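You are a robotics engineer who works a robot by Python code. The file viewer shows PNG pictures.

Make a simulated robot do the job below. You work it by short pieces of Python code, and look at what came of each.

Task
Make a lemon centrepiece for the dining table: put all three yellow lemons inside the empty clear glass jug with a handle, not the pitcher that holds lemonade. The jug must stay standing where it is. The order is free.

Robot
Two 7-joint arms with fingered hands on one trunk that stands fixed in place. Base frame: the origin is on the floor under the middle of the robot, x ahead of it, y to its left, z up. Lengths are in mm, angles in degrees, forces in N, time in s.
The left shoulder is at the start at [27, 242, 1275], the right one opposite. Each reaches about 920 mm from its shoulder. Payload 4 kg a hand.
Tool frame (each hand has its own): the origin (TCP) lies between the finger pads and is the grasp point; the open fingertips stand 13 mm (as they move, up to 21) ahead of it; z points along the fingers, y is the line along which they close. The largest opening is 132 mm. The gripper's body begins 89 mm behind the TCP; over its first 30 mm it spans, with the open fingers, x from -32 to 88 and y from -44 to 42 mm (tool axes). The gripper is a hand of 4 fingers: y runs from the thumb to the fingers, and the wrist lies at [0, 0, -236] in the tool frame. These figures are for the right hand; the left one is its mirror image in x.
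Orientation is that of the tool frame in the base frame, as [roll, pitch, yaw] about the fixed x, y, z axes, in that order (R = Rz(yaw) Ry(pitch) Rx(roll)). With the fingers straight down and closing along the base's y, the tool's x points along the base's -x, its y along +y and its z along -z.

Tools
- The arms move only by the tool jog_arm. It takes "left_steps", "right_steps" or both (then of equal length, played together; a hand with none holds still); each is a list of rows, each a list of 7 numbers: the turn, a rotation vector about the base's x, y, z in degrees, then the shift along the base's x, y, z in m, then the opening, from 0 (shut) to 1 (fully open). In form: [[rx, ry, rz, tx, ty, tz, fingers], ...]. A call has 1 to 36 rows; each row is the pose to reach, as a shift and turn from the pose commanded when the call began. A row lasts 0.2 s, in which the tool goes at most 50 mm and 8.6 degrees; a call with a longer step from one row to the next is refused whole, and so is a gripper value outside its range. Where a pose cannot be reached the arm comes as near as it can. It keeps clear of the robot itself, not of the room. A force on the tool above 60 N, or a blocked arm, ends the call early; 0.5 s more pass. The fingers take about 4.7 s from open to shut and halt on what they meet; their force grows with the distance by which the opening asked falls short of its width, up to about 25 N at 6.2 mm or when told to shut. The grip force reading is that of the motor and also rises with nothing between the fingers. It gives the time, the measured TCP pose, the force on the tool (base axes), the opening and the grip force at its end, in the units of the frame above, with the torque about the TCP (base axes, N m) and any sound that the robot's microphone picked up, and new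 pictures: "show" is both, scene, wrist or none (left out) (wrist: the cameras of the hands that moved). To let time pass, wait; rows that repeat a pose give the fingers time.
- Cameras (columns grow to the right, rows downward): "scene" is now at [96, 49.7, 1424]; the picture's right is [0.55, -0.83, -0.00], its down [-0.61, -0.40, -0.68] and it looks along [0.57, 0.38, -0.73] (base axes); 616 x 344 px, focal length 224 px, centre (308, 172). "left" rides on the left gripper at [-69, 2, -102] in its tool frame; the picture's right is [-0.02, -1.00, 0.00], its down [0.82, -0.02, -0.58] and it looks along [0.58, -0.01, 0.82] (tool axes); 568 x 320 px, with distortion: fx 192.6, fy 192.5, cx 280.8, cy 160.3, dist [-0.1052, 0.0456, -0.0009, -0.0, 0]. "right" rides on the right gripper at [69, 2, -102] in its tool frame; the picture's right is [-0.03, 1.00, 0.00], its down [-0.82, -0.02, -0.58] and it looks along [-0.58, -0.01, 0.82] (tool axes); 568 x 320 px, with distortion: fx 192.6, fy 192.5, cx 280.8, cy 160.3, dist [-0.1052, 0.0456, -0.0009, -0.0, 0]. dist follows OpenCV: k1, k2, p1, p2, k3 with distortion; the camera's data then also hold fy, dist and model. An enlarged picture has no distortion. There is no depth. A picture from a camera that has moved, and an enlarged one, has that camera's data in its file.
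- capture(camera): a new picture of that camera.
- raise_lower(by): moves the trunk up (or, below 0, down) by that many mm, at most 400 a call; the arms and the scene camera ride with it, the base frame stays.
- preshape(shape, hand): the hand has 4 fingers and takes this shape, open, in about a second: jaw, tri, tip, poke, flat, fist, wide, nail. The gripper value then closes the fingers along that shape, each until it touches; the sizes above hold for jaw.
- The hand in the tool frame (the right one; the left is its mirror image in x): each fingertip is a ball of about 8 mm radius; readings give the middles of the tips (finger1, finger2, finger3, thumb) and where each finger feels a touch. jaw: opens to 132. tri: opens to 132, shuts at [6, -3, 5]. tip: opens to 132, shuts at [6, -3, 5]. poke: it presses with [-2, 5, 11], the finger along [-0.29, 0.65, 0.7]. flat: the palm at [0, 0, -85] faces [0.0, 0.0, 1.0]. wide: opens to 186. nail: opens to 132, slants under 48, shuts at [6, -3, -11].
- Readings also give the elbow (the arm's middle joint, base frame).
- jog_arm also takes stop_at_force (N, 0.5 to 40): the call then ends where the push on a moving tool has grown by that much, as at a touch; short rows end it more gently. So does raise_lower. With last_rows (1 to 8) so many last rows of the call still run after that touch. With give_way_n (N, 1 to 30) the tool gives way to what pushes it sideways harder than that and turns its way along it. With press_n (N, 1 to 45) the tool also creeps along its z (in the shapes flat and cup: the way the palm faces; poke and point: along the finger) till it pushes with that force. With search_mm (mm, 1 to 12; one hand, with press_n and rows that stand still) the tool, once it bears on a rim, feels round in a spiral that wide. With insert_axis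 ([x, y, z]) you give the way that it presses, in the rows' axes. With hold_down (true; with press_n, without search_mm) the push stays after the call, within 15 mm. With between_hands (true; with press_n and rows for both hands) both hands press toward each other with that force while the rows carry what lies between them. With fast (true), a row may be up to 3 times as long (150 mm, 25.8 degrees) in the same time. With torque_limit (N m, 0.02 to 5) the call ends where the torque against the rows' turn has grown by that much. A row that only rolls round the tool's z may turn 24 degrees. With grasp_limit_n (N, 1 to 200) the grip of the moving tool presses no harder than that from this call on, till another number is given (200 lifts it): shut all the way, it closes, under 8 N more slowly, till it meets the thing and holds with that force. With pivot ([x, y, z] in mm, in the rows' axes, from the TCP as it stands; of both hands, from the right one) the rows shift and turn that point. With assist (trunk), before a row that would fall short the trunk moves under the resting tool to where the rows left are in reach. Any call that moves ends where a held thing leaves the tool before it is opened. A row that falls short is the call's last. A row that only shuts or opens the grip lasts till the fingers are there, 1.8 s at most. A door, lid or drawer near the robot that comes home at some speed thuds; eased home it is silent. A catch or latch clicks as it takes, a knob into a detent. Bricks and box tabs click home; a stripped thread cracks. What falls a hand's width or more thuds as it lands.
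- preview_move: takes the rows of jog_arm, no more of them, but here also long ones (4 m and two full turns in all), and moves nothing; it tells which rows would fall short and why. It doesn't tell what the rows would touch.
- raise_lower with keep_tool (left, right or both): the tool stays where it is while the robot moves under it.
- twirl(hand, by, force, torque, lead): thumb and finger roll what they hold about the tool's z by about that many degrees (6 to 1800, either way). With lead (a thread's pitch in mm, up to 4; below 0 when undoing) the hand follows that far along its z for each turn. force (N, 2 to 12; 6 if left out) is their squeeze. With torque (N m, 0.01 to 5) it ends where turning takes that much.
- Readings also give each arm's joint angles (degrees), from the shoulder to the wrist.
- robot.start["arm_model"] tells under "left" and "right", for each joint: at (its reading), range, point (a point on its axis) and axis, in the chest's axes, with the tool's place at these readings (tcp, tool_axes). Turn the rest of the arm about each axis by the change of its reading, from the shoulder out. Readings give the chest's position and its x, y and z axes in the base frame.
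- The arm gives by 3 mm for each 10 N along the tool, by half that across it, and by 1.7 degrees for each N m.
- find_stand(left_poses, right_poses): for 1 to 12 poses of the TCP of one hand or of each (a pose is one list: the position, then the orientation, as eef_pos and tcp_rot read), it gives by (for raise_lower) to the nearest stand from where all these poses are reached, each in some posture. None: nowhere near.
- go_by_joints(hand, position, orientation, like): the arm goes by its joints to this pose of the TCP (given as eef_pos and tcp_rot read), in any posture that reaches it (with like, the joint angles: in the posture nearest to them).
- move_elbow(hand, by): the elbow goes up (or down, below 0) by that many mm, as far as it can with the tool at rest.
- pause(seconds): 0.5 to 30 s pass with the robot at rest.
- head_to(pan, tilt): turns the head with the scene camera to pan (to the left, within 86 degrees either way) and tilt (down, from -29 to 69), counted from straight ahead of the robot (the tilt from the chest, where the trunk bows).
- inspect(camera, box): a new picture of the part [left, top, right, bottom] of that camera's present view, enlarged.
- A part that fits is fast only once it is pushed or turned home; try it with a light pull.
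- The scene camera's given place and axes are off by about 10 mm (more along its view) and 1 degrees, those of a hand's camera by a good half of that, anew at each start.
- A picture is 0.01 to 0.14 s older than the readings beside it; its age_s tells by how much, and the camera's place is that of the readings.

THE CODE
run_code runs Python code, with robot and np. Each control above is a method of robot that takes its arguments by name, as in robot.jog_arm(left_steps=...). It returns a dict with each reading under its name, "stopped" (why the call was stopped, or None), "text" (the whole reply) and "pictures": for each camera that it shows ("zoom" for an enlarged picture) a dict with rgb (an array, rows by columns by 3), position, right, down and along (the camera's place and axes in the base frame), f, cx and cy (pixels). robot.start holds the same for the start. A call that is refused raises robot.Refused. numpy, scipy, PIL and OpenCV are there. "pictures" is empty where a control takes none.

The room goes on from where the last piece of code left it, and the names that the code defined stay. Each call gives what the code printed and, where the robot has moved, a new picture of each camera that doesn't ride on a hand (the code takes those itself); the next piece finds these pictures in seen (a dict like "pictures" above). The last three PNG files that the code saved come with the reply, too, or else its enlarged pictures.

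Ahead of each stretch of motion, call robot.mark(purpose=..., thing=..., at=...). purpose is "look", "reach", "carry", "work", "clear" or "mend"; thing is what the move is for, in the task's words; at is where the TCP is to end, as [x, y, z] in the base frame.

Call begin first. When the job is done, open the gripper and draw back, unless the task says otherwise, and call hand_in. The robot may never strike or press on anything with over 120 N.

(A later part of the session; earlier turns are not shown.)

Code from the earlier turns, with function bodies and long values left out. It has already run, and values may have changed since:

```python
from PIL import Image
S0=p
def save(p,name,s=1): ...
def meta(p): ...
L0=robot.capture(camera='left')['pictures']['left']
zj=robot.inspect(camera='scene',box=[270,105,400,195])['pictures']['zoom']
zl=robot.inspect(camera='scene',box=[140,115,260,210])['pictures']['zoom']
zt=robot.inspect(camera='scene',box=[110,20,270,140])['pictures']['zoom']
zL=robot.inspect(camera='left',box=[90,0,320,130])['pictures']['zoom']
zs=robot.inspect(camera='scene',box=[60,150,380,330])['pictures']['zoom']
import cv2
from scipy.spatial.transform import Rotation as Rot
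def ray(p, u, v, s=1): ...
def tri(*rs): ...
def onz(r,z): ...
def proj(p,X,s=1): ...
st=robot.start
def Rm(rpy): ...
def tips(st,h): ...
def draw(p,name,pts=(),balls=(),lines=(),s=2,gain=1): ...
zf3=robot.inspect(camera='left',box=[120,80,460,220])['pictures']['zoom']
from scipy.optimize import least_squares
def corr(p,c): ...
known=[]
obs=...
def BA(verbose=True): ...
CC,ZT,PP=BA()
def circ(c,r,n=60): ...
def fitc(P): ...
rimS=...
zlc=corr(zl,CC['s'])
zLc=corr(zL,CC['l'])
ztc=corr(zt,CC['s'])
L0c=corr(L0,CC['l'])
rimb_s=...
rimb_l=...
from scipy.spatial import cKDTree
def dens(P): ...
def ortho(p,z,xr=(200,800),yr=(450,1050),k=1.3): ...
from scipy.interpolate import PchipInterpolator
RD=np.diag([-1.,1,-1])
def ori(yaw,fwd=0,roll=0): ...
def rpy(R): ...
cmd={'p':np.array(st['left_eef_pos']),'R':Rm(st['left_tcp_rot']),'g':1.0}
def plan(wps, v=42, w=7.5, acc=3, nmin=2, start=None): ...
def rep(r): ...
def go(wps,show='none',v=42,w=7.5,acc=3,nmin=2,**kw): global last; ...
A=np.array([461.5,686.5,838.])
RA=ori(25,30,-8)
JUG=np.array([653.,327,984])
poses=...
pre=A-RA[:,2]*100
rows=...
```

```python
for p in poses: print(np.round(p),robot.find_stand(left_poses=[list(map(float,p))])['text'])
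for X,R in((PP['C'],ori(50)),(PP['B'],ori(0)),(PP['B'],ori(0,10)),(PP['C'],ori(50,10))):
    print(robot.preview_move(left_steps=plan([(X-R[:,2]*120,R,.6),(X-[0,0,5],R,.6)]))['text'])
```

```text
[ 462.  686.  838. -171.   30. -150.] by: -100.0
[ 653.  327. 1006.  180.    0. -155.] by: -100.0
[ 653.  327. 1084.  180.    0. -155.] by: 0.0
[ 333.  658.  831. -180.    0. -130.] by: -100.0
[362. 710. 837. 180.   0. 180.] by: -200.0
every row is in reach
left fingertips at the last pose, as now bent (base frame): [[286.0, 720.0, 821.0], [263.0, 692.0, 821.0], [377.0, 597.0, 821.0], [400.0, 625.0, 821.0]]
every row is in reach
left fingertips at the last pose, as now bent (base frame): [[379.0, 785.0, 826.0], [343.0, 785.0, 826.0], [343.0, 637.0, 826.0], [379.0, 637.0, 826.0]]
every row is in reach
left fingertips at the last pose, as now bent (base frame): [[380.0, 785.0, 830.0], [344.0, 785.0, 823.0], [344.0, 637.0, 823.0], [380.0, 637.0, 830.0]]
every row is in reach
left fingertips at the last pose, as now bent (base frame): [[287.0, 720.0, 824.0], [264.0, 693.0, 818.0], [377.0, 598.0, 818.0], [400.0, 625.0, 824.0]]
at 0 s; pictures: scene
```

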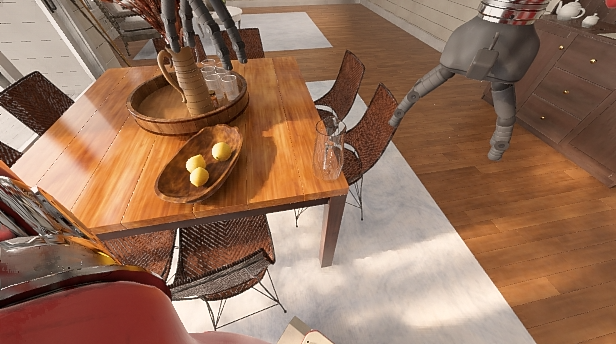

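```python
np.set_printoptions(suppress=True,precision=2,linewidth=150)
robot.mark(purpose='reach',thing='first yellow lemon',at=[float(x) for x in A])
r=go([(A-RA[:,2]*190+[10,-35,0],RA,.66),(pre,RA,.61)],show='wrist')
P1=r['pictures']['left'];r1=r
draw(corr(P1,CC['l']),'a.png',balls=[(A,35),(PP['B'],31),(PP['C'],29)]+[(X,8) for X in tips(r,'left')],pts=[PP['stemA'],PP['Cstem'],PP['Ctip'],PP['seam2']],s=3)
zP1=robot.inspect(camera='left',box=[170,40,400,200])['pictures']['zoom']
draw(corr(zP1,CC['l']),'b.png',balls=[(A,35),(PP['B'],31),(PP['C'],29)]+[(X,8) for X in tips(r,'left')],pts=[PP['stemA'],PP['Cstem'],PP['Ctip'],PP['seam2']],s=2)
```

```text
13 rows
clock: 3.8
left_eef_pos: [409.6, 675.3, 923.0]
left_tcp_rot: [-170.8, 29.7, -150.4]
left_force: [0.1, 0.4, 0.2]
left_ft_torque: [0.01, 0.01, 0.01]
left_gripper_width: 79.4
left_finger_force: 0.1
left_shape: jaw
left_fingertips: [[-18.0, 48.3, 5.3], [18.0, 47.9, 5.6], [17.7, -47.7, 5.2], [-17.9, -48.0, 5.4]]
left_joint angles: [34.9, 98.8, -67.7, 93.9, -91.6, 25.2, -61.7]
left_elbow: [24.8, 597.1, 1303.9]
right_eef_pos: [470.8, 37.1, 1205.9]
right_tcp_rot: [180.0, -0.1, -180.0]
right_force: [0.8, -0.7, 0.3]
right_ft_torque: [0.0, -0.03, 0.03]
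right_gripper_width: 131.6
right_finger_force: 0.2
right_shape: jaw
right_fingertips: [[18.0, 74.5, 4.9], [-18.3, 74.0, 4.3], [-19.0, -73.6, 4.8], [18.4, -73.9, 5.6]]
right_joint angles: [93.6, 5.2, -65.3, 83.7, 89.3, -115.0, -11.2]
right_elbow: [380.3, -249.0, 1302.5]
left joints allow a turn about the tool's z of: [110.0, -230.0]
trunk travel left (down, up): [-501.0, 254.0]
chest position: [8.5, -0.0, 1279.5]
chest axes: [[0.9996, -0.0002, -0.0279], [0.0002, 1.0, -0.0001], [0.0279, 0.0001, 0.9996]]
head pan, tilt: [33.5, 47.1]
at 4 s; pictures: scene, a.png, b.png
```

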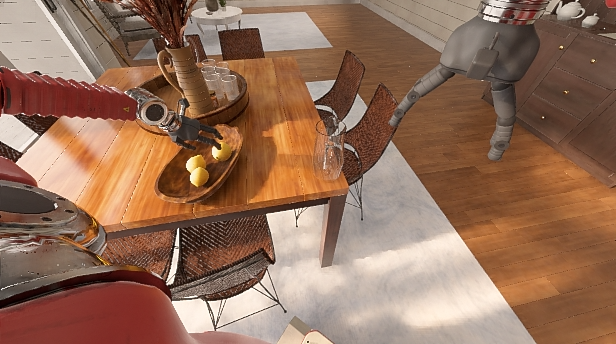

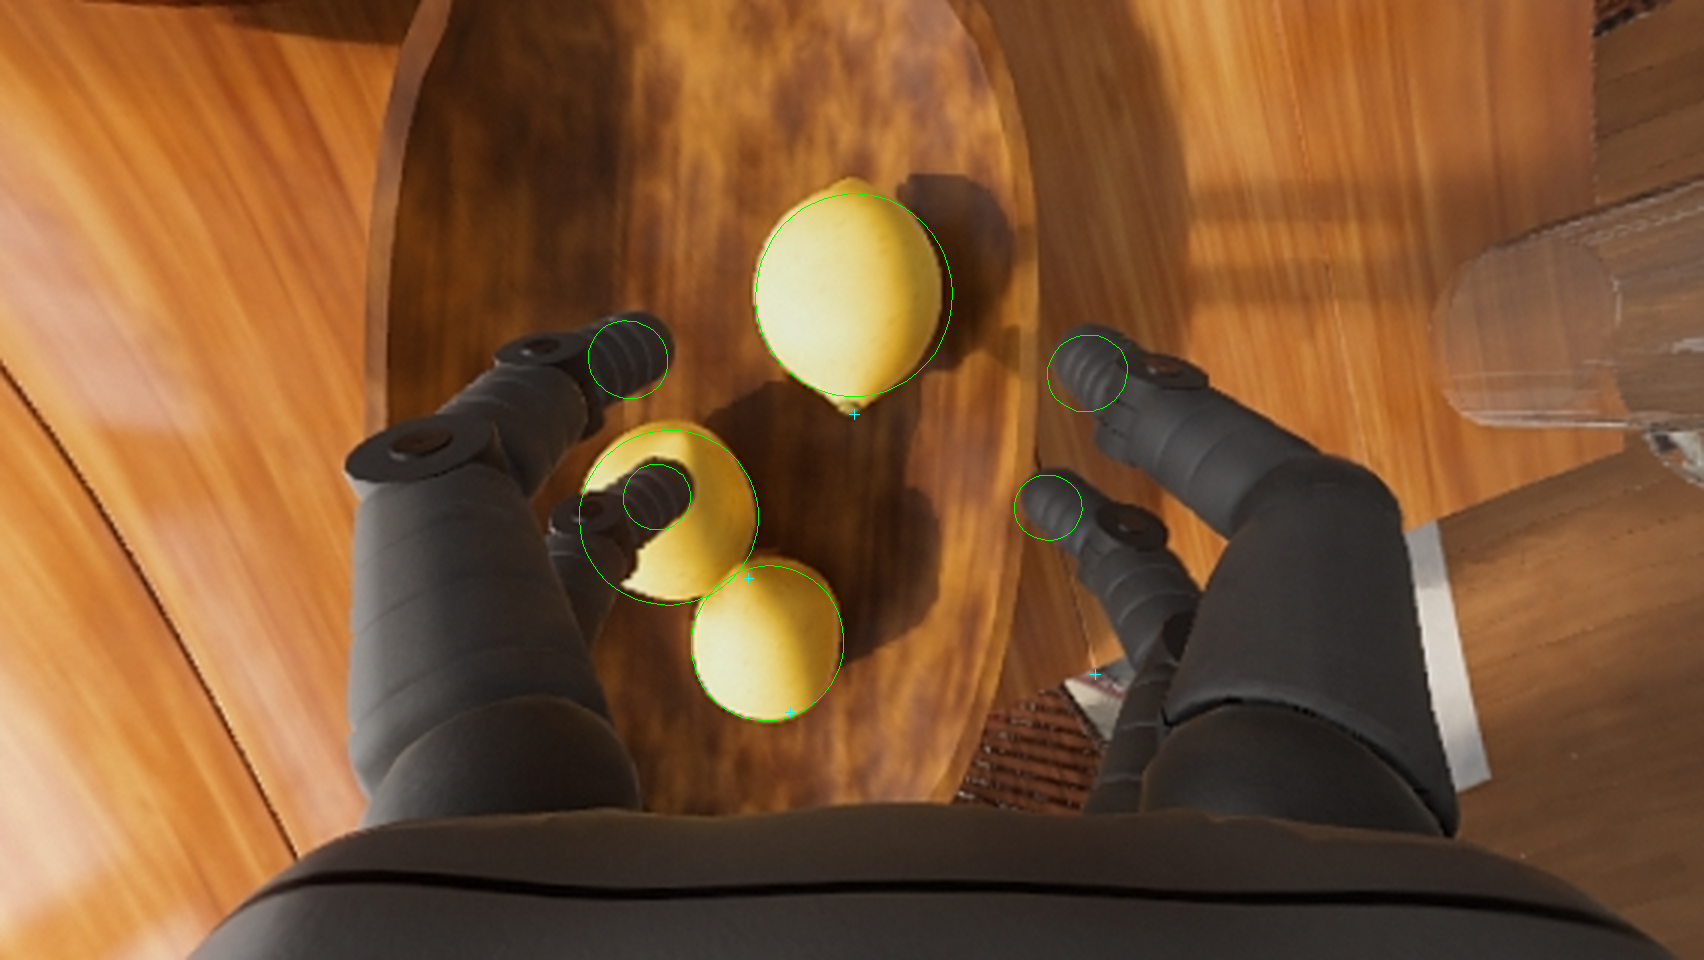

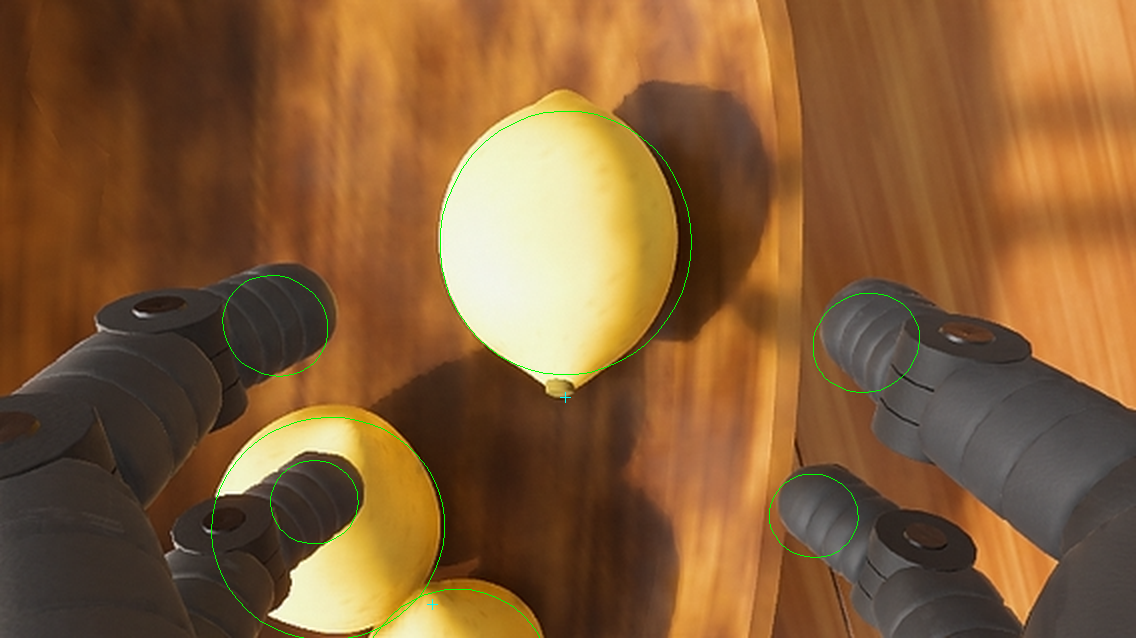

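```python
obs['stemA'].append(('l',zP1,560,388,2));obs['A'].append(('l',zP1,558,240,2));obs['B'].append(('l',zP1,327,519,2));obs['C'].append(('l',P1,766,638,3))
for X,uv in zip(tips(r1,'left'),[(283,315),(320,495),(824,506),(874,330)]): known.append(('l',zP1,*uv,2,X,0.8))
CC,ZT,PP=BA()
zP2=robot.inspect(camera='left',box=[450,40,568,180])['pictures']['zoom']
draw(corr(zP2,CC['l']),'a.png',lines=[circ([653,327,776],55),circ([653,327,850],62)],pts=[PP['corner'],PP['seam1']])
zq=robot.inspect(camera='scene',box=[140,105,260,200])['pictures']['zoom']
draw(corr(zq,CC['s']),'b.png',balls=[(PP['A'],35),(PP['B'],31),(PP['C'],29)]+[(X,8) for X in tips(r1,'left')])
```

```text
s [-0.08 -3.33 11.73  0.19  0.17 -0.47] [1.69 1.5  0.89 0.19 0.15 0.12]
l [-2.14  6.84 -1.37  0.33 -0.61 -0.22] [0.65 0.5  0.68 0.16 0.2  0.19]
r [ 4.39 -0.45  3.09  0.6  -0.37 -0.69] [0.67 0.61 0.72 0.2  0.16 0.1 ]
table 773.74488119732 2.2423378814506707
corner [628.1 216.6 773.7] [2.  1.4 2.4]
seam1 [508.  336.2 773.8] [1.6 1.5 2.4]
seam2 [366.  478.6 773.6] [1.3 1.3 2.1]
seam2far [1288.6 1398.9  773.8] [ 8.1 12.6  2.5]
legR [632.4 218.8  -0.1] [4.8 3.4 8. ]
legL [584.6 262.4   6.9] [4.5 3.4 7.4]
foot1 [1031.5  194.8   14.4] [6.7 4.1 7.6]
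foot2 [728.8 552.5  13.2] [4.8 4.7 7.4]
foot3 [274.3 304.9  11.7] [4.  3.  7.2]
chairtop [1336.8  389.1  846.2] [34.5 12.  16.5]
stemA [424.6 671.4 843. ] [0.7 0.7 1.8]
Cstem [304.7 635.8 818.1] [1.3 1.9 2.8]
Ctip [356.6 678.8 845.5] [1.2 2.  2.9]
A [462.8 689.8 836.1] [1.3 1.2 2.9]
B [362.5 713.4 834.3] [1.2 1.3 3.8]
C [332.7 659.4 830.1] [1.4 1.2 2.9]
[('tip', 's', 0.2), ('tip', 's', 0.2), ('tip', 's', 0.3), ('tip', 's', 0.6), ('tip', 's', 0.9), ('tip', 's', 0.1), ('tip', 's', 0.4), ('tip', 'l', 1.5), ('tip', 'l', 1.2), ('tip', 'l', 1.5), ('tip', 'l', 1.2), ('tip', 'r', 0.1), ('tip', 'r', 0.7), ('tip', 'r', 0.5), ('tip', 'r', 0.6), ('tip', 'l', 1.3), ('tip', 'l', 0.8), ('tip', 'l', 2.0), ('tip', 'l', 1.7), ('corner', 's', 0.3), ('corner', 'r', 0.2), ('seam1', 's', 0.5), ('seam1', 'r', 0.3), ('seam2', 's', 0.7), ('seam2', 'l', 0.4), ('seam2', 'r', 0.1), ('seam2far', 's', 0.5), ('seam2far', 'r', 0.4), ('legR', 's', 1.2), ('legR', 'r', 1.0), ('legL', 's', 0.4), ('legL', 'r', 0.3), ('foot1', 's', 0.2), ('foot1', 'r', 0.2), ('foot2', 's', 0.2), ('foot2', 'r', 0.1), ('foot3', 's', 0.4), ('foot3', 'r', 0.3), ('chairtop', 's', 1.1), ('chairtop', 'r', 0.8), ('stemA', 's', 0.3), ('stemA', 'l', 1.2), ('stemA', 'r', 0.8), ('stemA', 'l', 0.3), ('Cstem', 's', 0.3), ('Cstem', 'l', 0.2), ('Ctip', 's', 0.3), ('Ctip', 'l', 0.2), ('A', 's', 0.2), ('A', 'l', 0.9), ('A', 'r', 0.6), ('A', 'l', 0.2), ('B', 's', 0.4), ('B', 'l', 0.5), ('B', 'l', 0.1), ('C', 's', 0.0), ('C', 'l', 0.3), ('C', 'l', 0.2)]
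at 4 s; pictures: a.png, b.png
```

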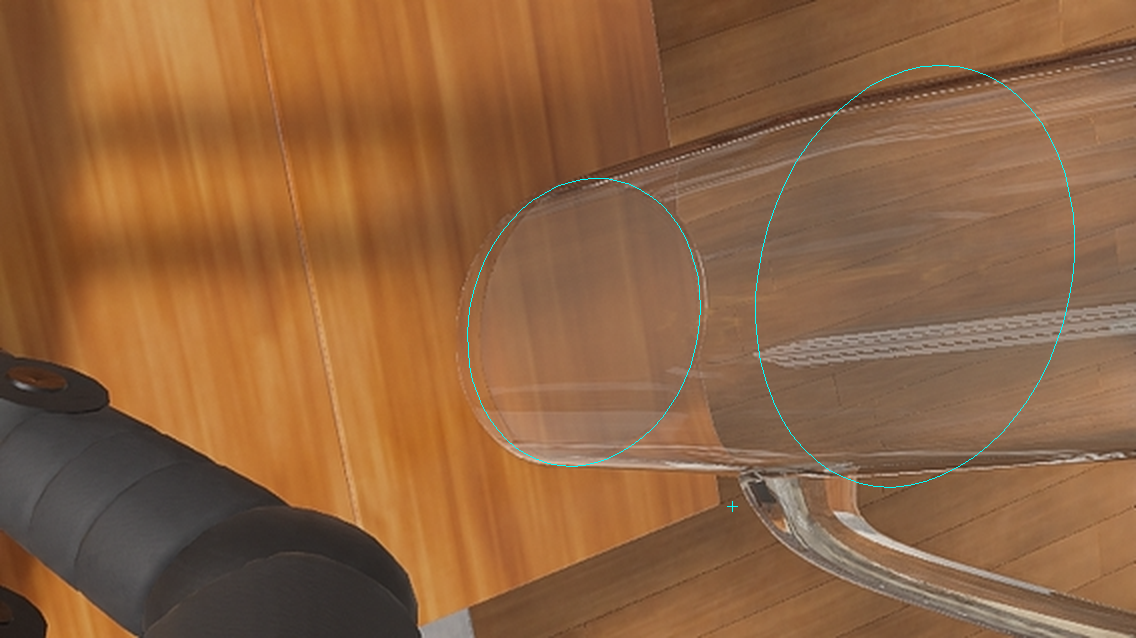

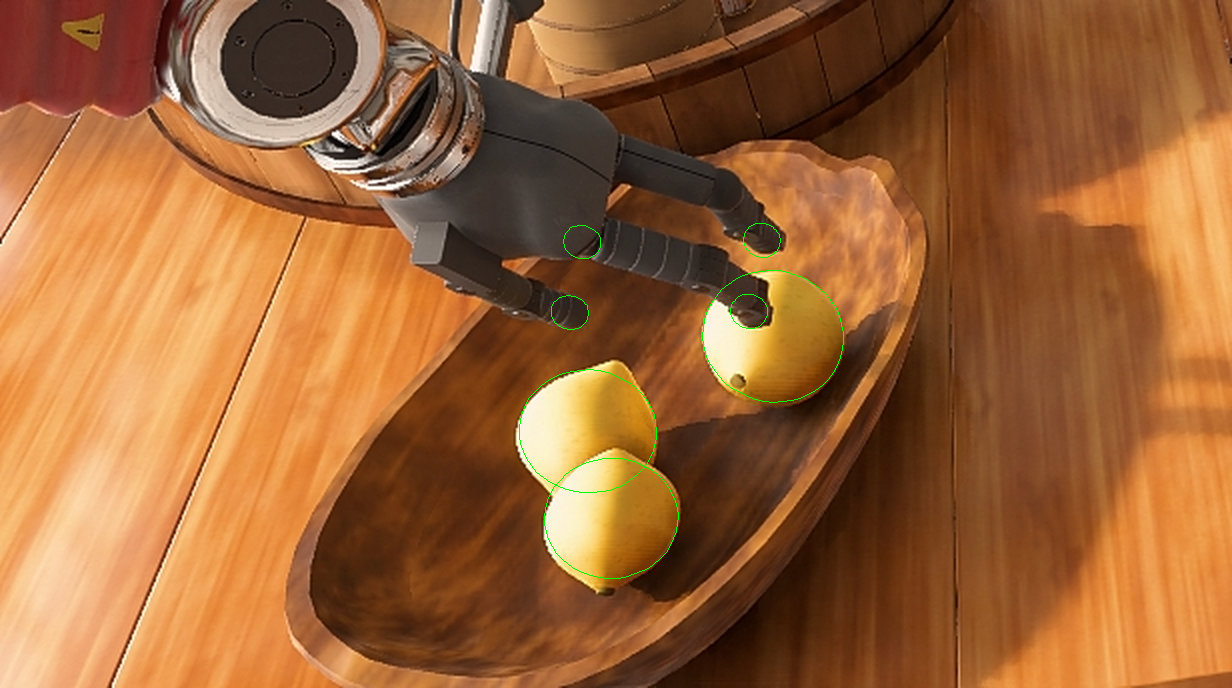

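```python
A=PP['A']+[1.0,0.6,1.5]
u=np.array([np.cos(np.radians(25)),np.sin(np.radians(25)),0])
robot.mark(purpose='reach',thing='first yellow lemon',at=[float(x) for x in A])
r=go([(A-16*u+[0,0,50],RA,.58),(A-4*u+[0,0,18],RA,.58)],v=30,acc=1.5)
r=go([(A,RA,.58)],v=6,acc=1,stop_at_force=5,show='wrist')
P2=r['pictures']['left'];r2=r
draw(corr(P2,CC['l']),'a.png',balls=[(PP['A'],34.5)]+[(X,8) for X in tips(r,'left')],s=2)
zq=robot.inspect(camera='scene',box=[160,115,265,180])['pictures']['zoom']
draw(corr(zq,CC['s']),'b.png',balls=[(PP['A'],35),(PP['B'],31),(PP['C'],29)]+[(X,8) for X in tips(r,'left')])
```

```text
5 rows
clock: 5.2
left_eef_pos: [460.6, 689.1, 855.6]
left_tcp_rot: [-170.8, 29.6, -150.3]
left_force: [-0.9, 0.1, 0.2]
left_ft_torque: [0.02, -0.02, 0.0]
left_gripper_width: 76.1
left_finger_force: 0.1
left_shape: jaw
left_fingertips: [[-17.4, 46.5, 5.3], [19.0, 46.0, 4.8], [19.0, -46.1, 4.4], [-17.6, -46.1, 5.1]]
left_joint angles: [34.5, 84.2, -65.4, 77.2, -90.6, 26.6, -69.4]
left_elbow: [72.6, 590.6, 1228.2]
right_eef_pos: [470.9, 37.1, 1205.9]
right_tcp_rot: [180.0, -0.1, -180.0]
right_force: [0.1, -0.4, 0.1]
right_ft_torque: [0.0, -0.01, -0.01]
right_gripper_width: 131.6
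right_finger_force: 0.0
right_shape: jaw
right_fingertips: [[18.0, 74.5, 4.9], [-18.3, 74.0, 4.3], [-19.0, -73.6, 4.8], [18.4, -73.9, 5.6]]
right_joint angles: [93.6, 5.2, -65.2, 83.7, 89.3, -115.0, -11.2]
right_elbow: [380.3, -249.0, 1302.5]
left joints allow a turn about the tool's z of: [100.0, -240.0]
trunk travel left (down, up): [-501.0, 254.0]
chest position: [8.6, 0.1, 1279.5]
chest axes: [[0.9996, -0.0001, -0.0279], [0.0001, 1.0, -0.0001], [0.0279, 0.0001, 0.9996]]
head pan, tilt: [33.5, 47.1]
4 rows
clock: 6.7
left_eef_pos: [462.9, 691.3, 844.5]
left_tcp_rot: [-170.8, 29.6, -150.4]
left_force: [-2.1, 2.4, 3.0]
left_ft_torque: [-0.07, -0.01, -0.06]
left_gripper_width: 75.5
left_finger_force: 0.0
left_shape: jaw
left_fingertips: [[-17.4, 46.5, 5.3], [19.0, 46.0, 4.8], [18.4, -44.4, 5.3], [-17.6, -46.1, 5.1]]
left_touch: [-, -, [23.0, -45.4, 14.5], -]
left_joint angles: [34.1, 82.7, -65.3, 75.0, -89.5, 26.1, -71.3]
left_elbow: [78.7, 591.3, 1221.1]
right_eef_pos: [470.5, 37.2, 1205.9]
right_tcp_rot: [180.0, -0.1, -180.0]
right_force: [-1.1, 0.7, 0.5]
right_ft_torque: [0.03, 0.01, 0.04]
right_gripper_width: 131.6
right_finger_force: 0.0
right_shape: jaw
right_fingertips: [[18.0, 74.5, 4.9], [-18.3, 74.0, 4.3], [-19.0, -73.6, 4.8], [18.4, -73.9, 5.6]]
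right_joint angles: [93.6, 5.2, -65.2, 83.7, 89.3, -115.0, -11.2]
right_elbow: [380.3, -249.0, 1302.5]
left joints allow a turn about the tool's z of: [100.0, -240.0]
trunk travel left (down, up): [-502.0, 254.0]
chest position: [8.3, 0.1, 1279.5]
chest axes: [[0.9996, -0.0001, -0.0277], [0.0001, 1.0, -0.0002], [0.0277, 0.0002, 0.9996]]
head pan, tilt: [33.5, 47.1]
stopped in row 4 (left hand): the force on the tool changed by as much as was asked; the commanded pose now lies on the row's line, as far along as the tool got
at 7 s; pictures: scene, a.png, b.png
```

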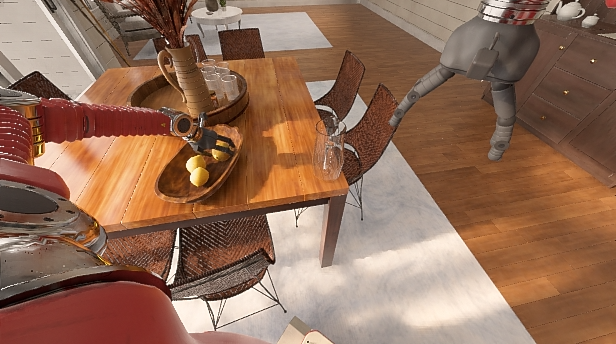

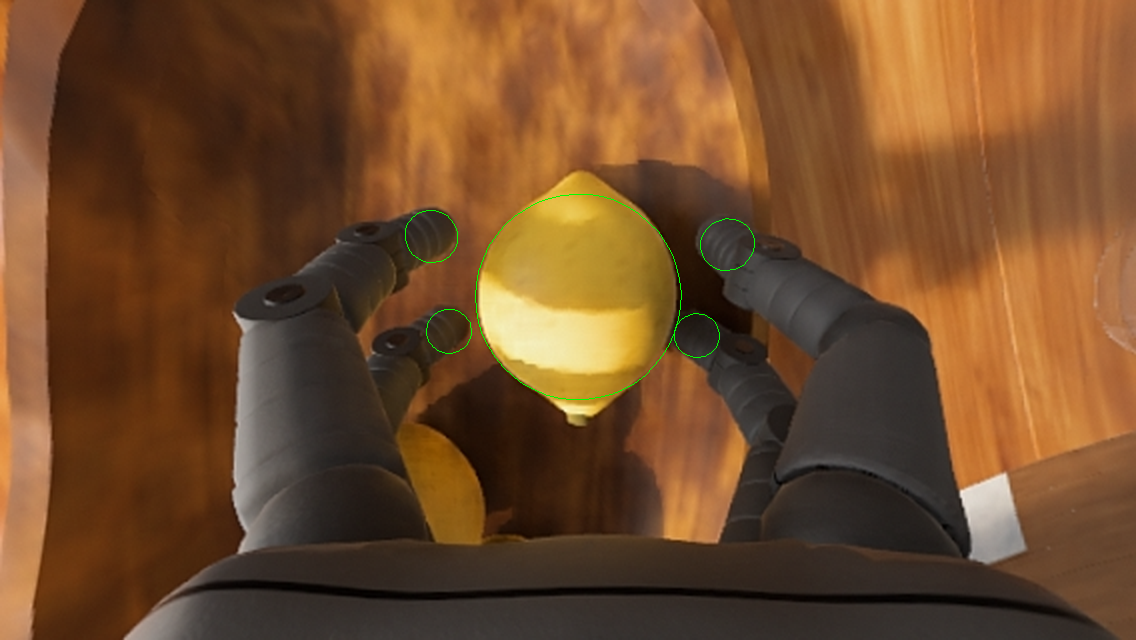

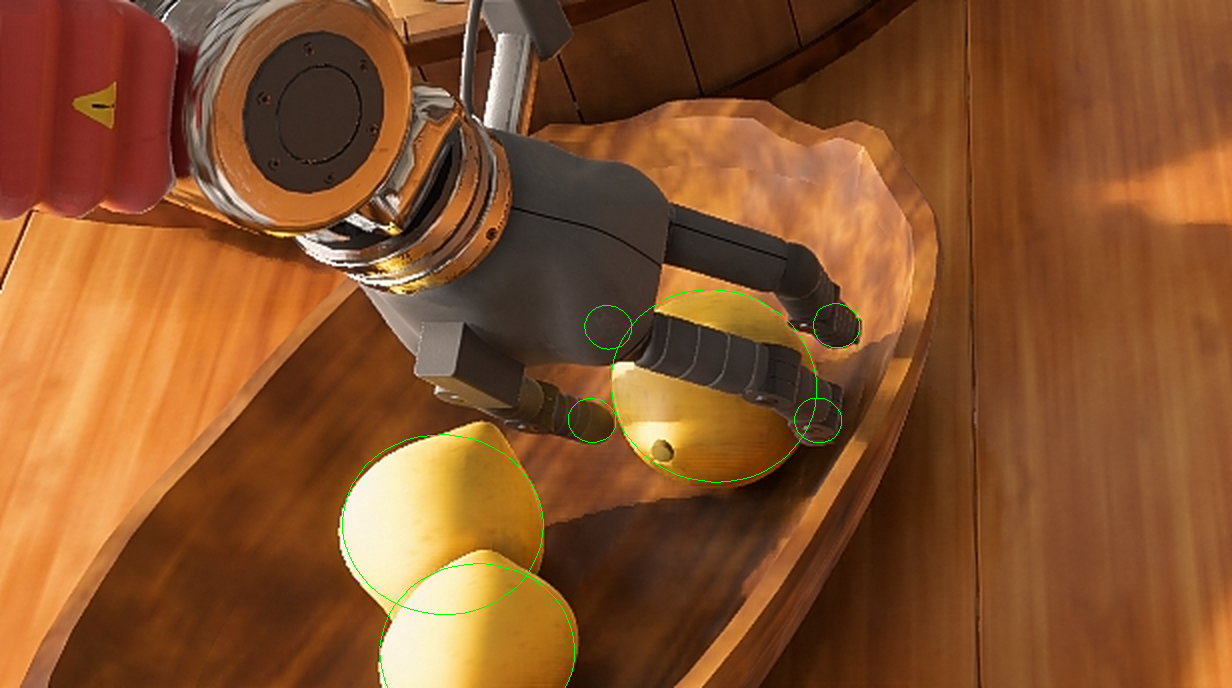

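```python
RA2=ori(25,30,-14)
G=np.array([463.3,690.8,838.7])
robot.mark(purpose='reach',thing='first yellow lemon',at=[float(x) for x in G])
rv=Rot.from_matrix(RA2@cmd['R'].T).as_rotvec(degrees=True);dp=(G-cmd['p'])/1000
rows=[[*(rv*a),*(dp*b),g] for a,b,g in((.5,.1,.54),(.9,.5,.5),(1,1,.47),(1,1,0),(1,1,0))]
r=robot.jog_arm(left_steps=[list(map(float,q)) for q in rows],grasp_limit_n=12,show='wrist');rep(r);last=r
cmd.update(p=G,R=RA2,g=0)
draw(corr(r['pictures']['left'],CC['l']),'a.png',balls=[(PP['A'],34.5)]+[(X,8) for X in tips(r,'left')],s=2)
```

```text
{'stopped': None, 'clock': 9.0, 'left_eef_pos': [463.2, 690.9, 838.4], 'left_tcp_rot': [-163.9, 28.9, -147.0], 'left_force': [0.3, -0.1, 0.1], 'left_mean force': [0.38, -0.19, 0.02], 'left_ft_torque': [-0.06, -0.03, 0.02], 'left_gripper_width': 49.1, 'left_finger_force': 12.2, 'left_shape': 'jaw', 'left_fingertips': [[-17.9, 30.8, 5.4], [18.6, 33.2, 5.3], [18.4, -34.6, 4.8], [-19.4, -30.8, 5.4]], 'left_touch': [[-15.4, 26.0, 4.4], [17.2, 27.5, 5.2], [16.8, -29.2, 5.3], [-15.6, -26.2, 3.0]], 'left_joint angles': [30.9, 81.8, -63.1, 70.9, -70.2, 24.5, -87.7], 'left_elbow': [76.4, 587.8, 1212.8], 'chest position': [8.7, 0.1, 1279.5]}
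at 9 s; pictures: scene, a.png
```

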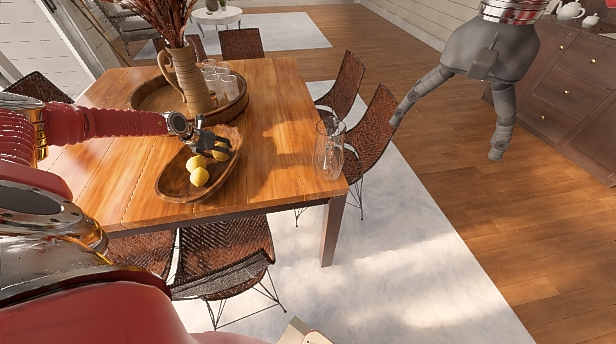

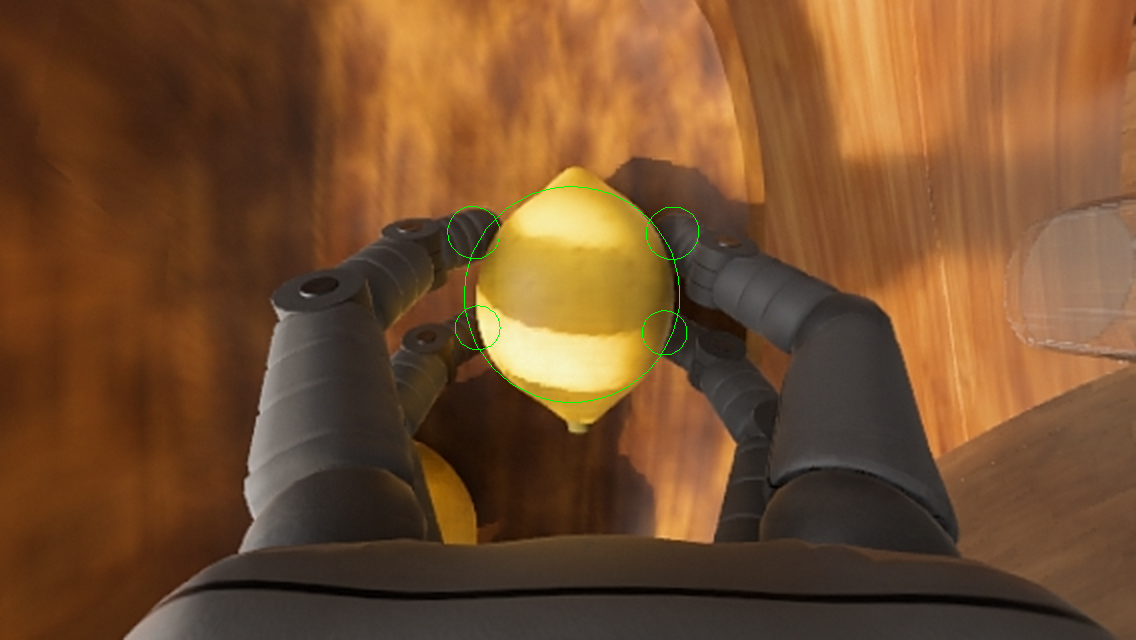

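```python
JUG=np.array([654.,327.5,983]);RJ=ori(25,-5)
robot.mark(purpose='carry',thing='first yellow lemon to the glass jug',at=[float(x) for x in JUG+[0,0,20]])
wps=[(G+[3,-3,70],RA2,0),([520,580,1035],ori(25,18,-8),0),([615,400,1082],ori(25,0,-1),0),(JUG+[0,0,75],RJ,0)]
print(robot.preview_move(left_steps=plan(wps,v=38))['text'])
r=go(wps,v=38,show='wrist');r3=r
P3=r['pictures']['left']
draw(corr(P3,CC['l']),'a.png',lines=[circ(JUG,49.3),circ([JUG[0],JUG[1],775],55)],balls=[(X,8) for X in tips(r,'left')],s=3)
zq3=robot.inspect(camera='scene',box=[270,70,400,150])['pictures']['zoom']
draw(corr(zq3,CC['s']),'b.png',lines=[circ(JUG,49.3)],balls=[(X,8) for X in tips(r,'left')])
```

```text
every row is in reach
left fingertips at the last pose, as now bent (base frame): [[655.0, 362.0, 1051.0], [621.0, 350.0, 1054.0], [650.0, 288.0, 1054.0], [682.0, 307.0, 1051.0]]
18 rows
clock: 13.2
left_eef_pos: [655.6, 326.1, 1057.7]
left_tcp_rot: [179.8, -4.8, -154.9]
left_force: [0.0, -0.3, -2.2]
left_ft_torque: [0.01, -0.04, 0.01]
left_gripper_width: 49.0
left_finger_force: 12.2
left_shape: jaw
left_fingertips: [[-17.9, 30.8, 5.4], [17.4, 33.0, 5.6], [18.4, -34.6, 4.8], [-19.4, -30.8, 5.4]]
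left_touch: [[-14.8, 25.9, 4.5], [16.8, 27.9, 5.0], [16.6, -29.0, 5.0], [-15.6, -25.6, 4.5]]
left_joint angles: [82.9, 27.7, -62.3, 45.5, -109.5, 104.7, -50.6]
left_elbow: [352.1, 384.1, 1239.9]
right_eef_pos: [471.3, 37.2, 1205.7]
right_tcp_rot: [180.0, -0.1, -180.0]
right_force: [0.1, 0.3, 0.2]
right_ft_torque: [0.02, 0.0, 0.0]
right_gripper_width: 131.6
right_finger_force: 0.1
right_shape: jaw
right_fingertips: [[18.0, 74.5, 4.9], [-18.3, 74.0, 4.3], [-19.0, -73.6, 4.8], [18.4, -73.9, 5.6]]
right_joint angles: [93.6, 5.2, -65.2, 83.7, 89.3, -115.0, -11.2]
right_elbow: [380.3, -249.0, 1302.5]
left joints allow a turn about the tool's z of: [120.0, -230.0]
trunk travel left (down, up): [-502.0, 254.0]
chest position: [8.5, 0.3, 1279.4]
chest axes: [[0.9996, 0.0, -0.0285], [0.0, 1.0, -0.0002], [0.0285, 0.0002, 0.9996]]
head pan, tilt: [33.5, 47.1]
at 13 s; pictures: scene, a.png, b.png
```

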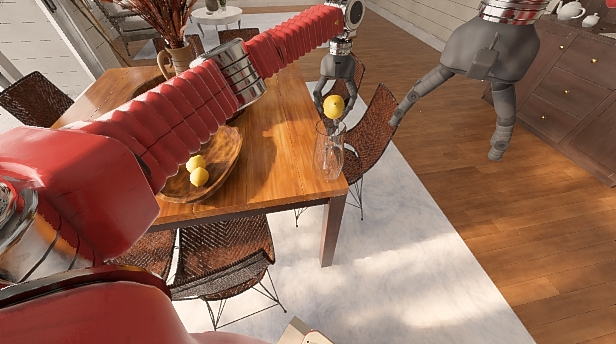

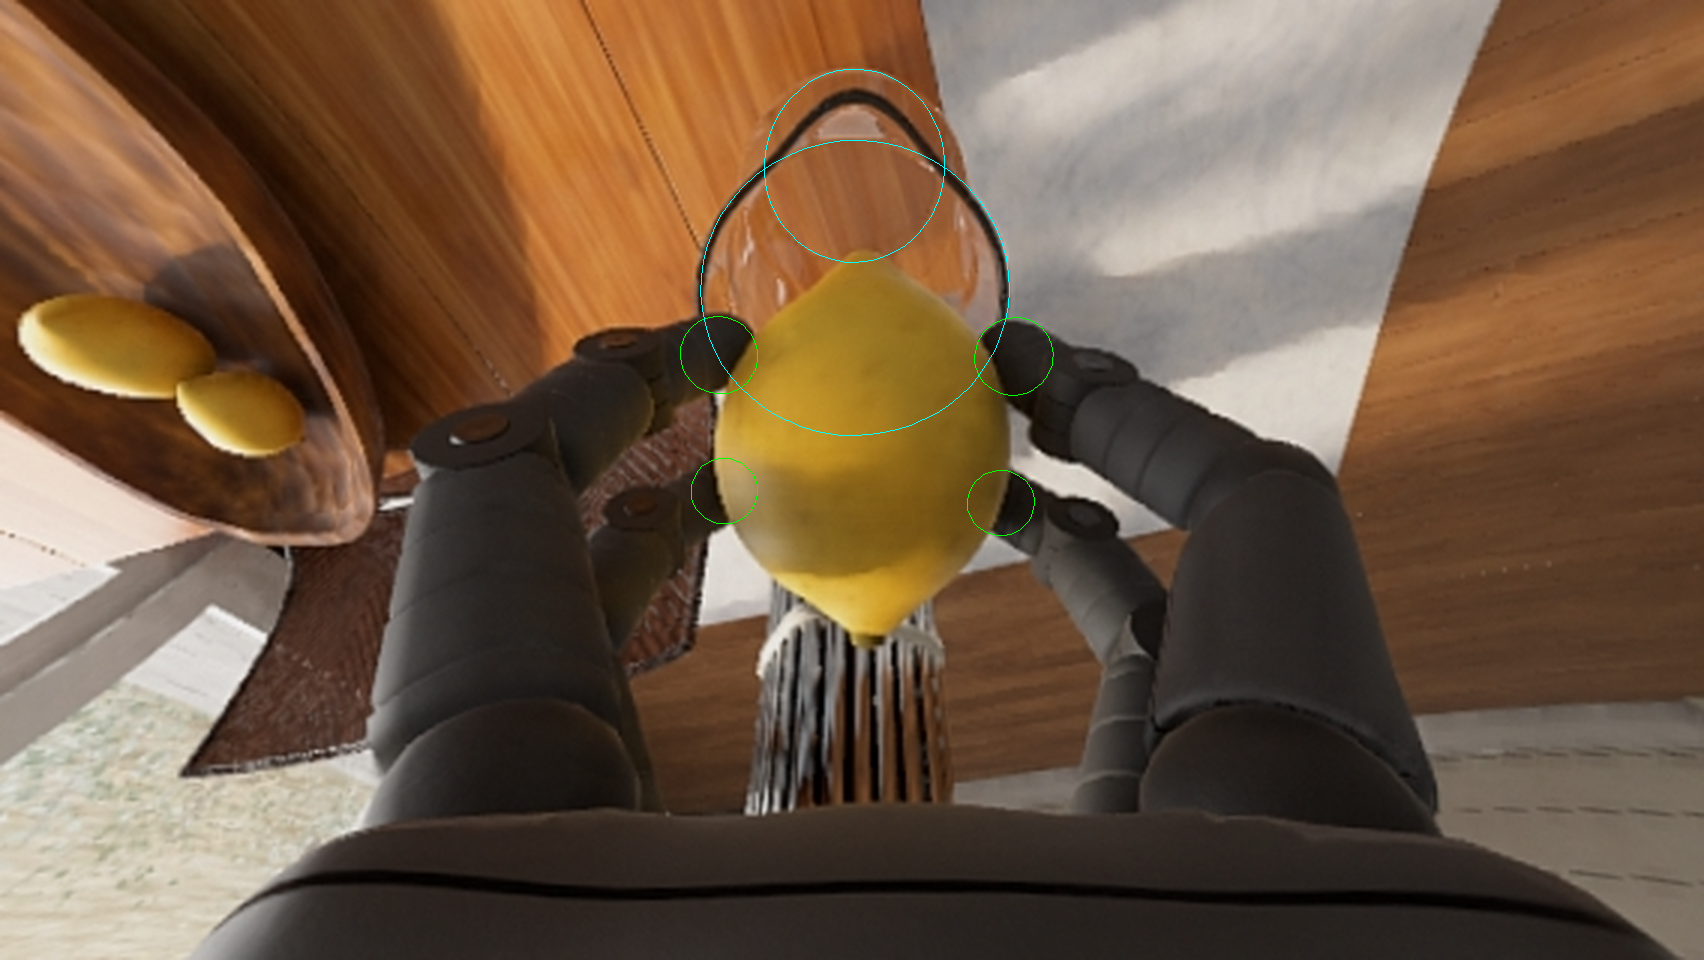

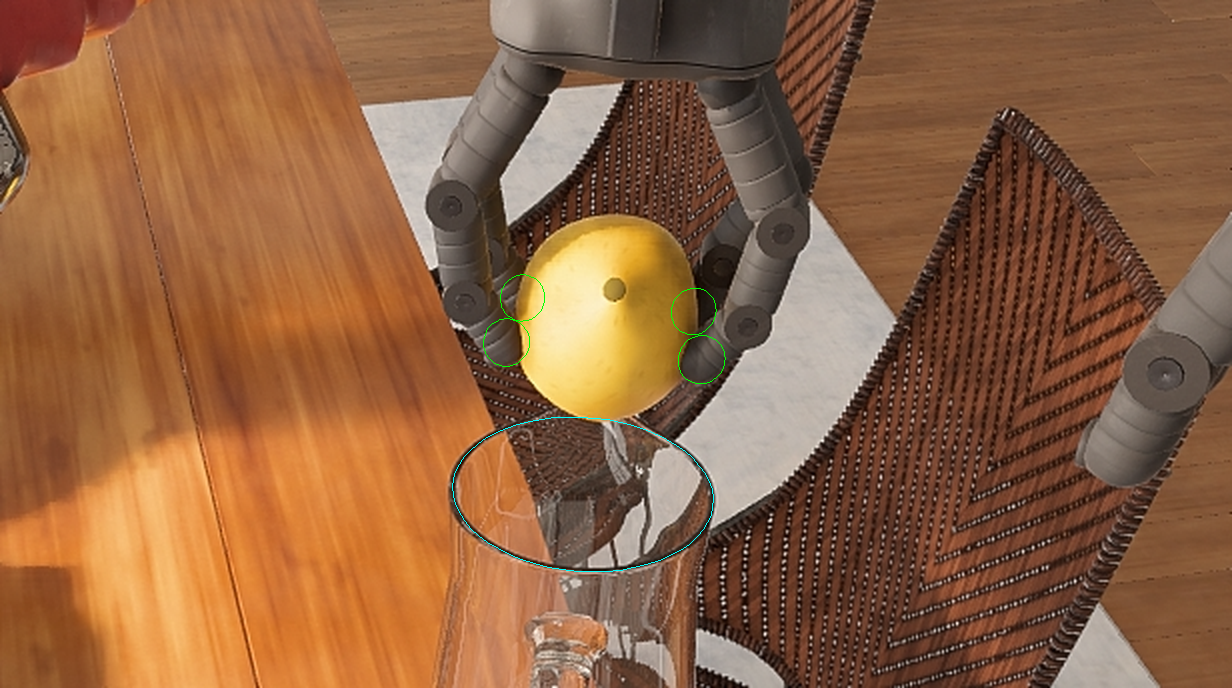

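```python
P3c=corr(P3,CC['l']);zq3c=corr(zq3,CC['s']);zjc=corr(zj,CC['s'])
print('lemon',tri(ray(P3c,862,447,3),ray(zq3c,609,317,2)))
print('stem',tri(ray(P3c,868,640,3),ray(zq3c,614,290,2)))
print('spout',tri(ray(P3c,853,94,3),ray(zjc,592,87,2)))
rimL=[(699,300),(700,270),(712,230),(735,196),(978,205),(997,245),(1005,285),(1003,312)]
def rs(x):
    return [np.linalg.norm((lambda o,d:o+d*(x[2]-o[2])/d[2])(*ray(p,*q,s))[:2]-x[:2])-x[3] for p,Q,s in((zjc,rimS,2),(P3c,rimL,3)) for q in Q]
so=least_squares(rs,[654,327,983,49]);print(so.x,np.round(so.fun,1))
```

```text
lemon (array([ 655. ,  325.3, 1057.1]), [0.7, 0.7])
stem (array([ 627.5,  310.4, 1085.5]), [0.1, 0.1])
spout (array([707.8, 355.3, 984.4]), [0.1, 0.1])
[653.23 327.66 983.43  49.17] [-0.7  0.8  0.6 -0.  -0.1 -0.6 -0.2  0.7  0.4  1.3  0.6 -1.3 -0.3  0.2  0.3  0.4  0.2 -0.1 -0.7 -0.7 -0.8]
at 13 s; pictures: none, as the robot has not moved
```

```python
JUG=np.array([653.2,327.7,983.4])
T=np.array([653.3,329.8,1002.5])
robot.mark(purpose='carry',thing='first yellow lemon into the glass jug',at=[float(x) for x in T])
r=go([(T,RJ,0)],v=16,acc=2,show='wrist');r4=r
draw(corr(r['pictures']['left'],CC['l']),'a.png',lines=[circ(JUG,49.2)],s=2)
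zq=robot.inspect(camera='scene',box=[280,95,385,155])['pictures']['zoom']
draw(corr(zq,CC['s']),'b.png',lines=[circ(JUG,49.2)])
```

```text
6 rows
clock: 14.7
left_eef_pos: [653.3, 328.8, 1000.4]
left_tcp_rot: [179.8, -4.8, -154.9]
left_force: [0.2, -0.3, -2.9]
left_ft_torque: [0.04, 0.0, 0.01]
left_gripper_width: 49.0
left_finger_force: 12.0
left_shape: jaw
left_fingertips: [[-17.9, 30.8, 5.4], [17.4, 33.0, 5.6], [18.4, -34.6, 4.8], [-19.4, -30.8, 5.4]]
left_touch: [[-15.0, 26.4, 4.4], [17.3, 27.9, 4.6], [16.9, -28.4, 5.0], [-15.3, -25.7, 4.5]]
left_joint angles: [78.2, 28.1, -63.3, 45.4, -109.9, 99.5, -51.2]
left_elbow: [345.1, 386.4, 1214.4]
right_eef_pos: [471.4, 37.0, 1205.7]
right_tcp_rot: [180.0, -0.1, -180.0]
right_force: [-0.2, -0.7, -0.4]
right_ft_torque: [-0.01, 0.0, 0.0]
right_gripper_width: 131.6
right_finger_force: 0.0
right_shape: jaw
right_fingertips: [[18.0, 74.5, 4.9], [-18.3, 74.0, 4.3], [-19.0, -73.6, 4.8], [18.4, -73.9, 5.6]]
right_joint angles: [93.6, 5.2, -65.2, 83.7, 89.3, -115.0, -11.2]
right_elbow: [380.3, -249.0, 1302.5]
left joints allow a turn about the tool's z of: [120.0, -230.0]
trunk travel left (down, up): [-502.0, 254.0]
chest position: [8.6, 0.1, 1279.4]
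chest axes: [[0.9996, 0.0, -0.0285], [0.0, 1.0, 0.0], [0.0285, 0.0, 0.9996]]
head pan, tilt: [33.5, 47.1]
at 15 s; pictures: scene, a.png, b.png
```

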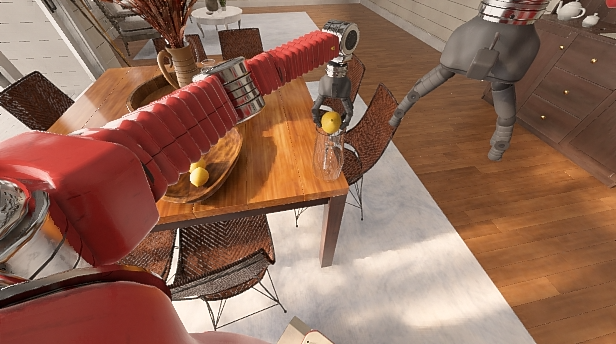

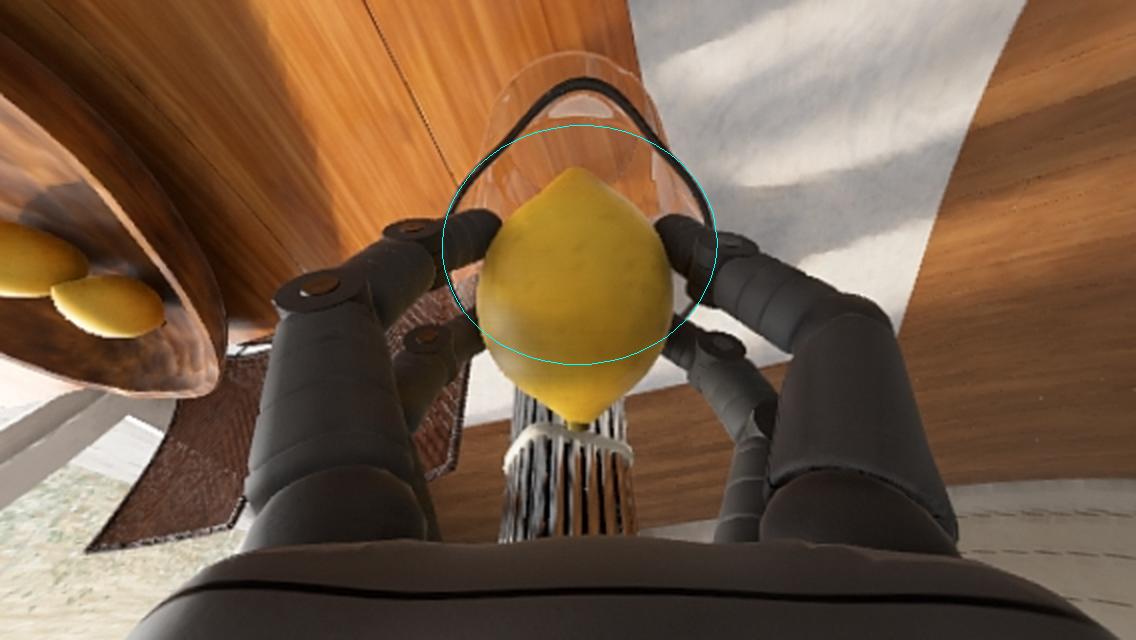

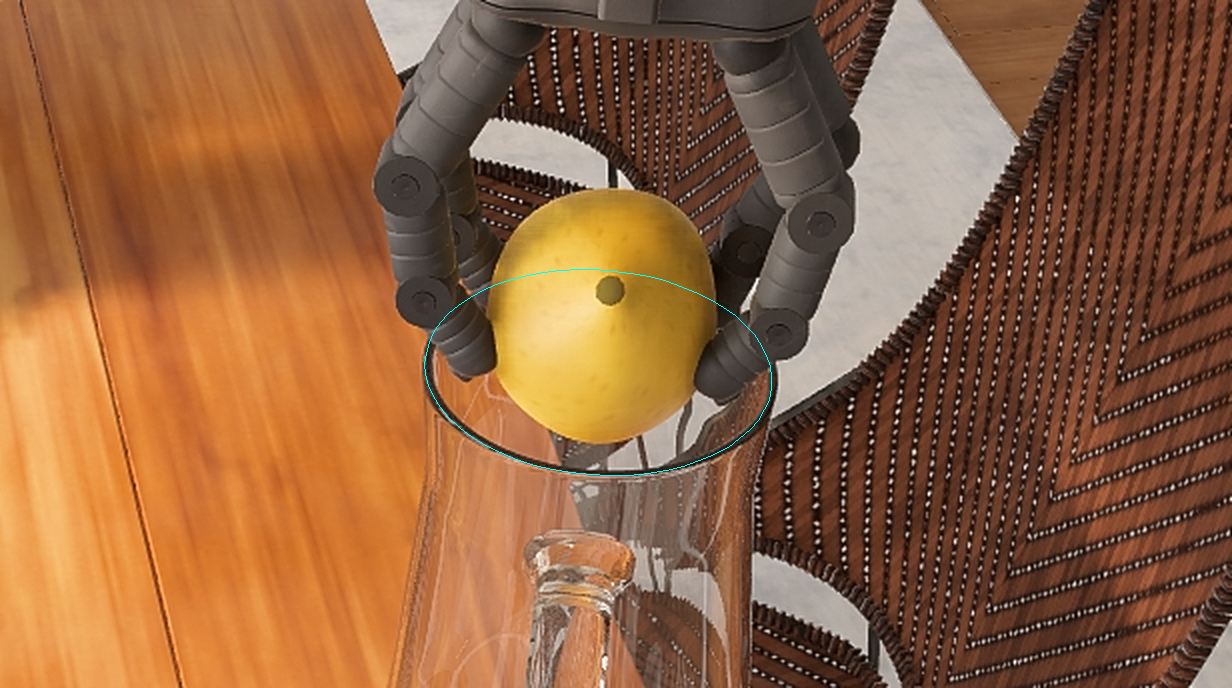

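```python
T2=T+[0,0,2.5]
robot.mark(purpose='clear',thing='first yellow lemon',at=[float(x) for x in T2])
r=robot.jog_arm(left_steps=[[0,0,0,0,0,.0025,.40],[0,0,0,0,0,.0025,.53]],show='wrist');print(r['text']);last=r
cmd.update(p=T2,g=.53)
draw(corr(r['pictures']['left'],CC['l']),'a.png',lines=[circ(JUG,49.2)],s=2)
zq=robot.inspect(camera='scene',box=[270,105,400,195])['pictures']['zoom']
draw(corr(zq,CC['s']),'b.png',lines=[circ(JUG,49.2)])
zq=robot.inspect(camera='scene',box=[158,134,262,192])['pictures']['zoom']
draw(corr(zq,CC['s']),'c.png',balls=[(PP['B'],31),(PP['C'],29)],pts=[PP['Cstem'],PP['Ctip']])
```

```text
clock: 16.1
left_eef_pos: [653.1, 328.3, 1004.4]
left_tcp_rot: [179.8, -4.8, -154.9]
left_force: [0.4, -0.1, 0.9]
left_ft_torque: [0.0, -0.02, 0.0]
left_gripper_width: 69.3
left_finger_force: 0.0
left_shape: jaw
left_fingertips: [[-18.0, 42.2, 5.1], [18.1, 42.9, 4.8], [18.0, -43.2, 3.6], [-20.3, -43.4, 4.9]]
left_joint angles: [78.3, 28.3, -63.2, 46.0, -109.8, 99.8, -50.9]
left_elbow: [343.7, 386.8, 1213.6]
right_eef_pos: [471.1, 37.0, 1205.7]
right_tcp_rot: [180.0, -0.1, -180.0]
right_force: [0.5, -0.4, -1.3]
right_ft_torque: [-0.05, -0.02, -0.03]
right_gripper_width: 131.6
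right_finger_force: 0.0
right_shape: jaw
right_fingertips: [[18.0, 74.5, 4.9], [-18.3, 74.0, 4.3], [-19.0, -73.6, 4.8], [18.4, -73.9, 5.6]]
right_joint angles: [93.6, 5.2, -65.2, 83.7, 89.3, -115.0, -11.2]
right_elbow: [380.3, -249.0, 1302.5]
left joints allow a turn about the tool's z of: [120.0, -230.0]
trunk travel left (down, up): [-502.0, 254.0]
chest position: [8.3, 0.1, 1279.4]
chest axes: [[0.9996, 0.0, -0.0283], [0.0, 1.0, 0.0], [0.0283, 0.0, 0.9996]]
head pan, tilt: [33.5, 47.1]
heard: thud
at 17 s; pictures: scene, a.png, b.png, c.png
```

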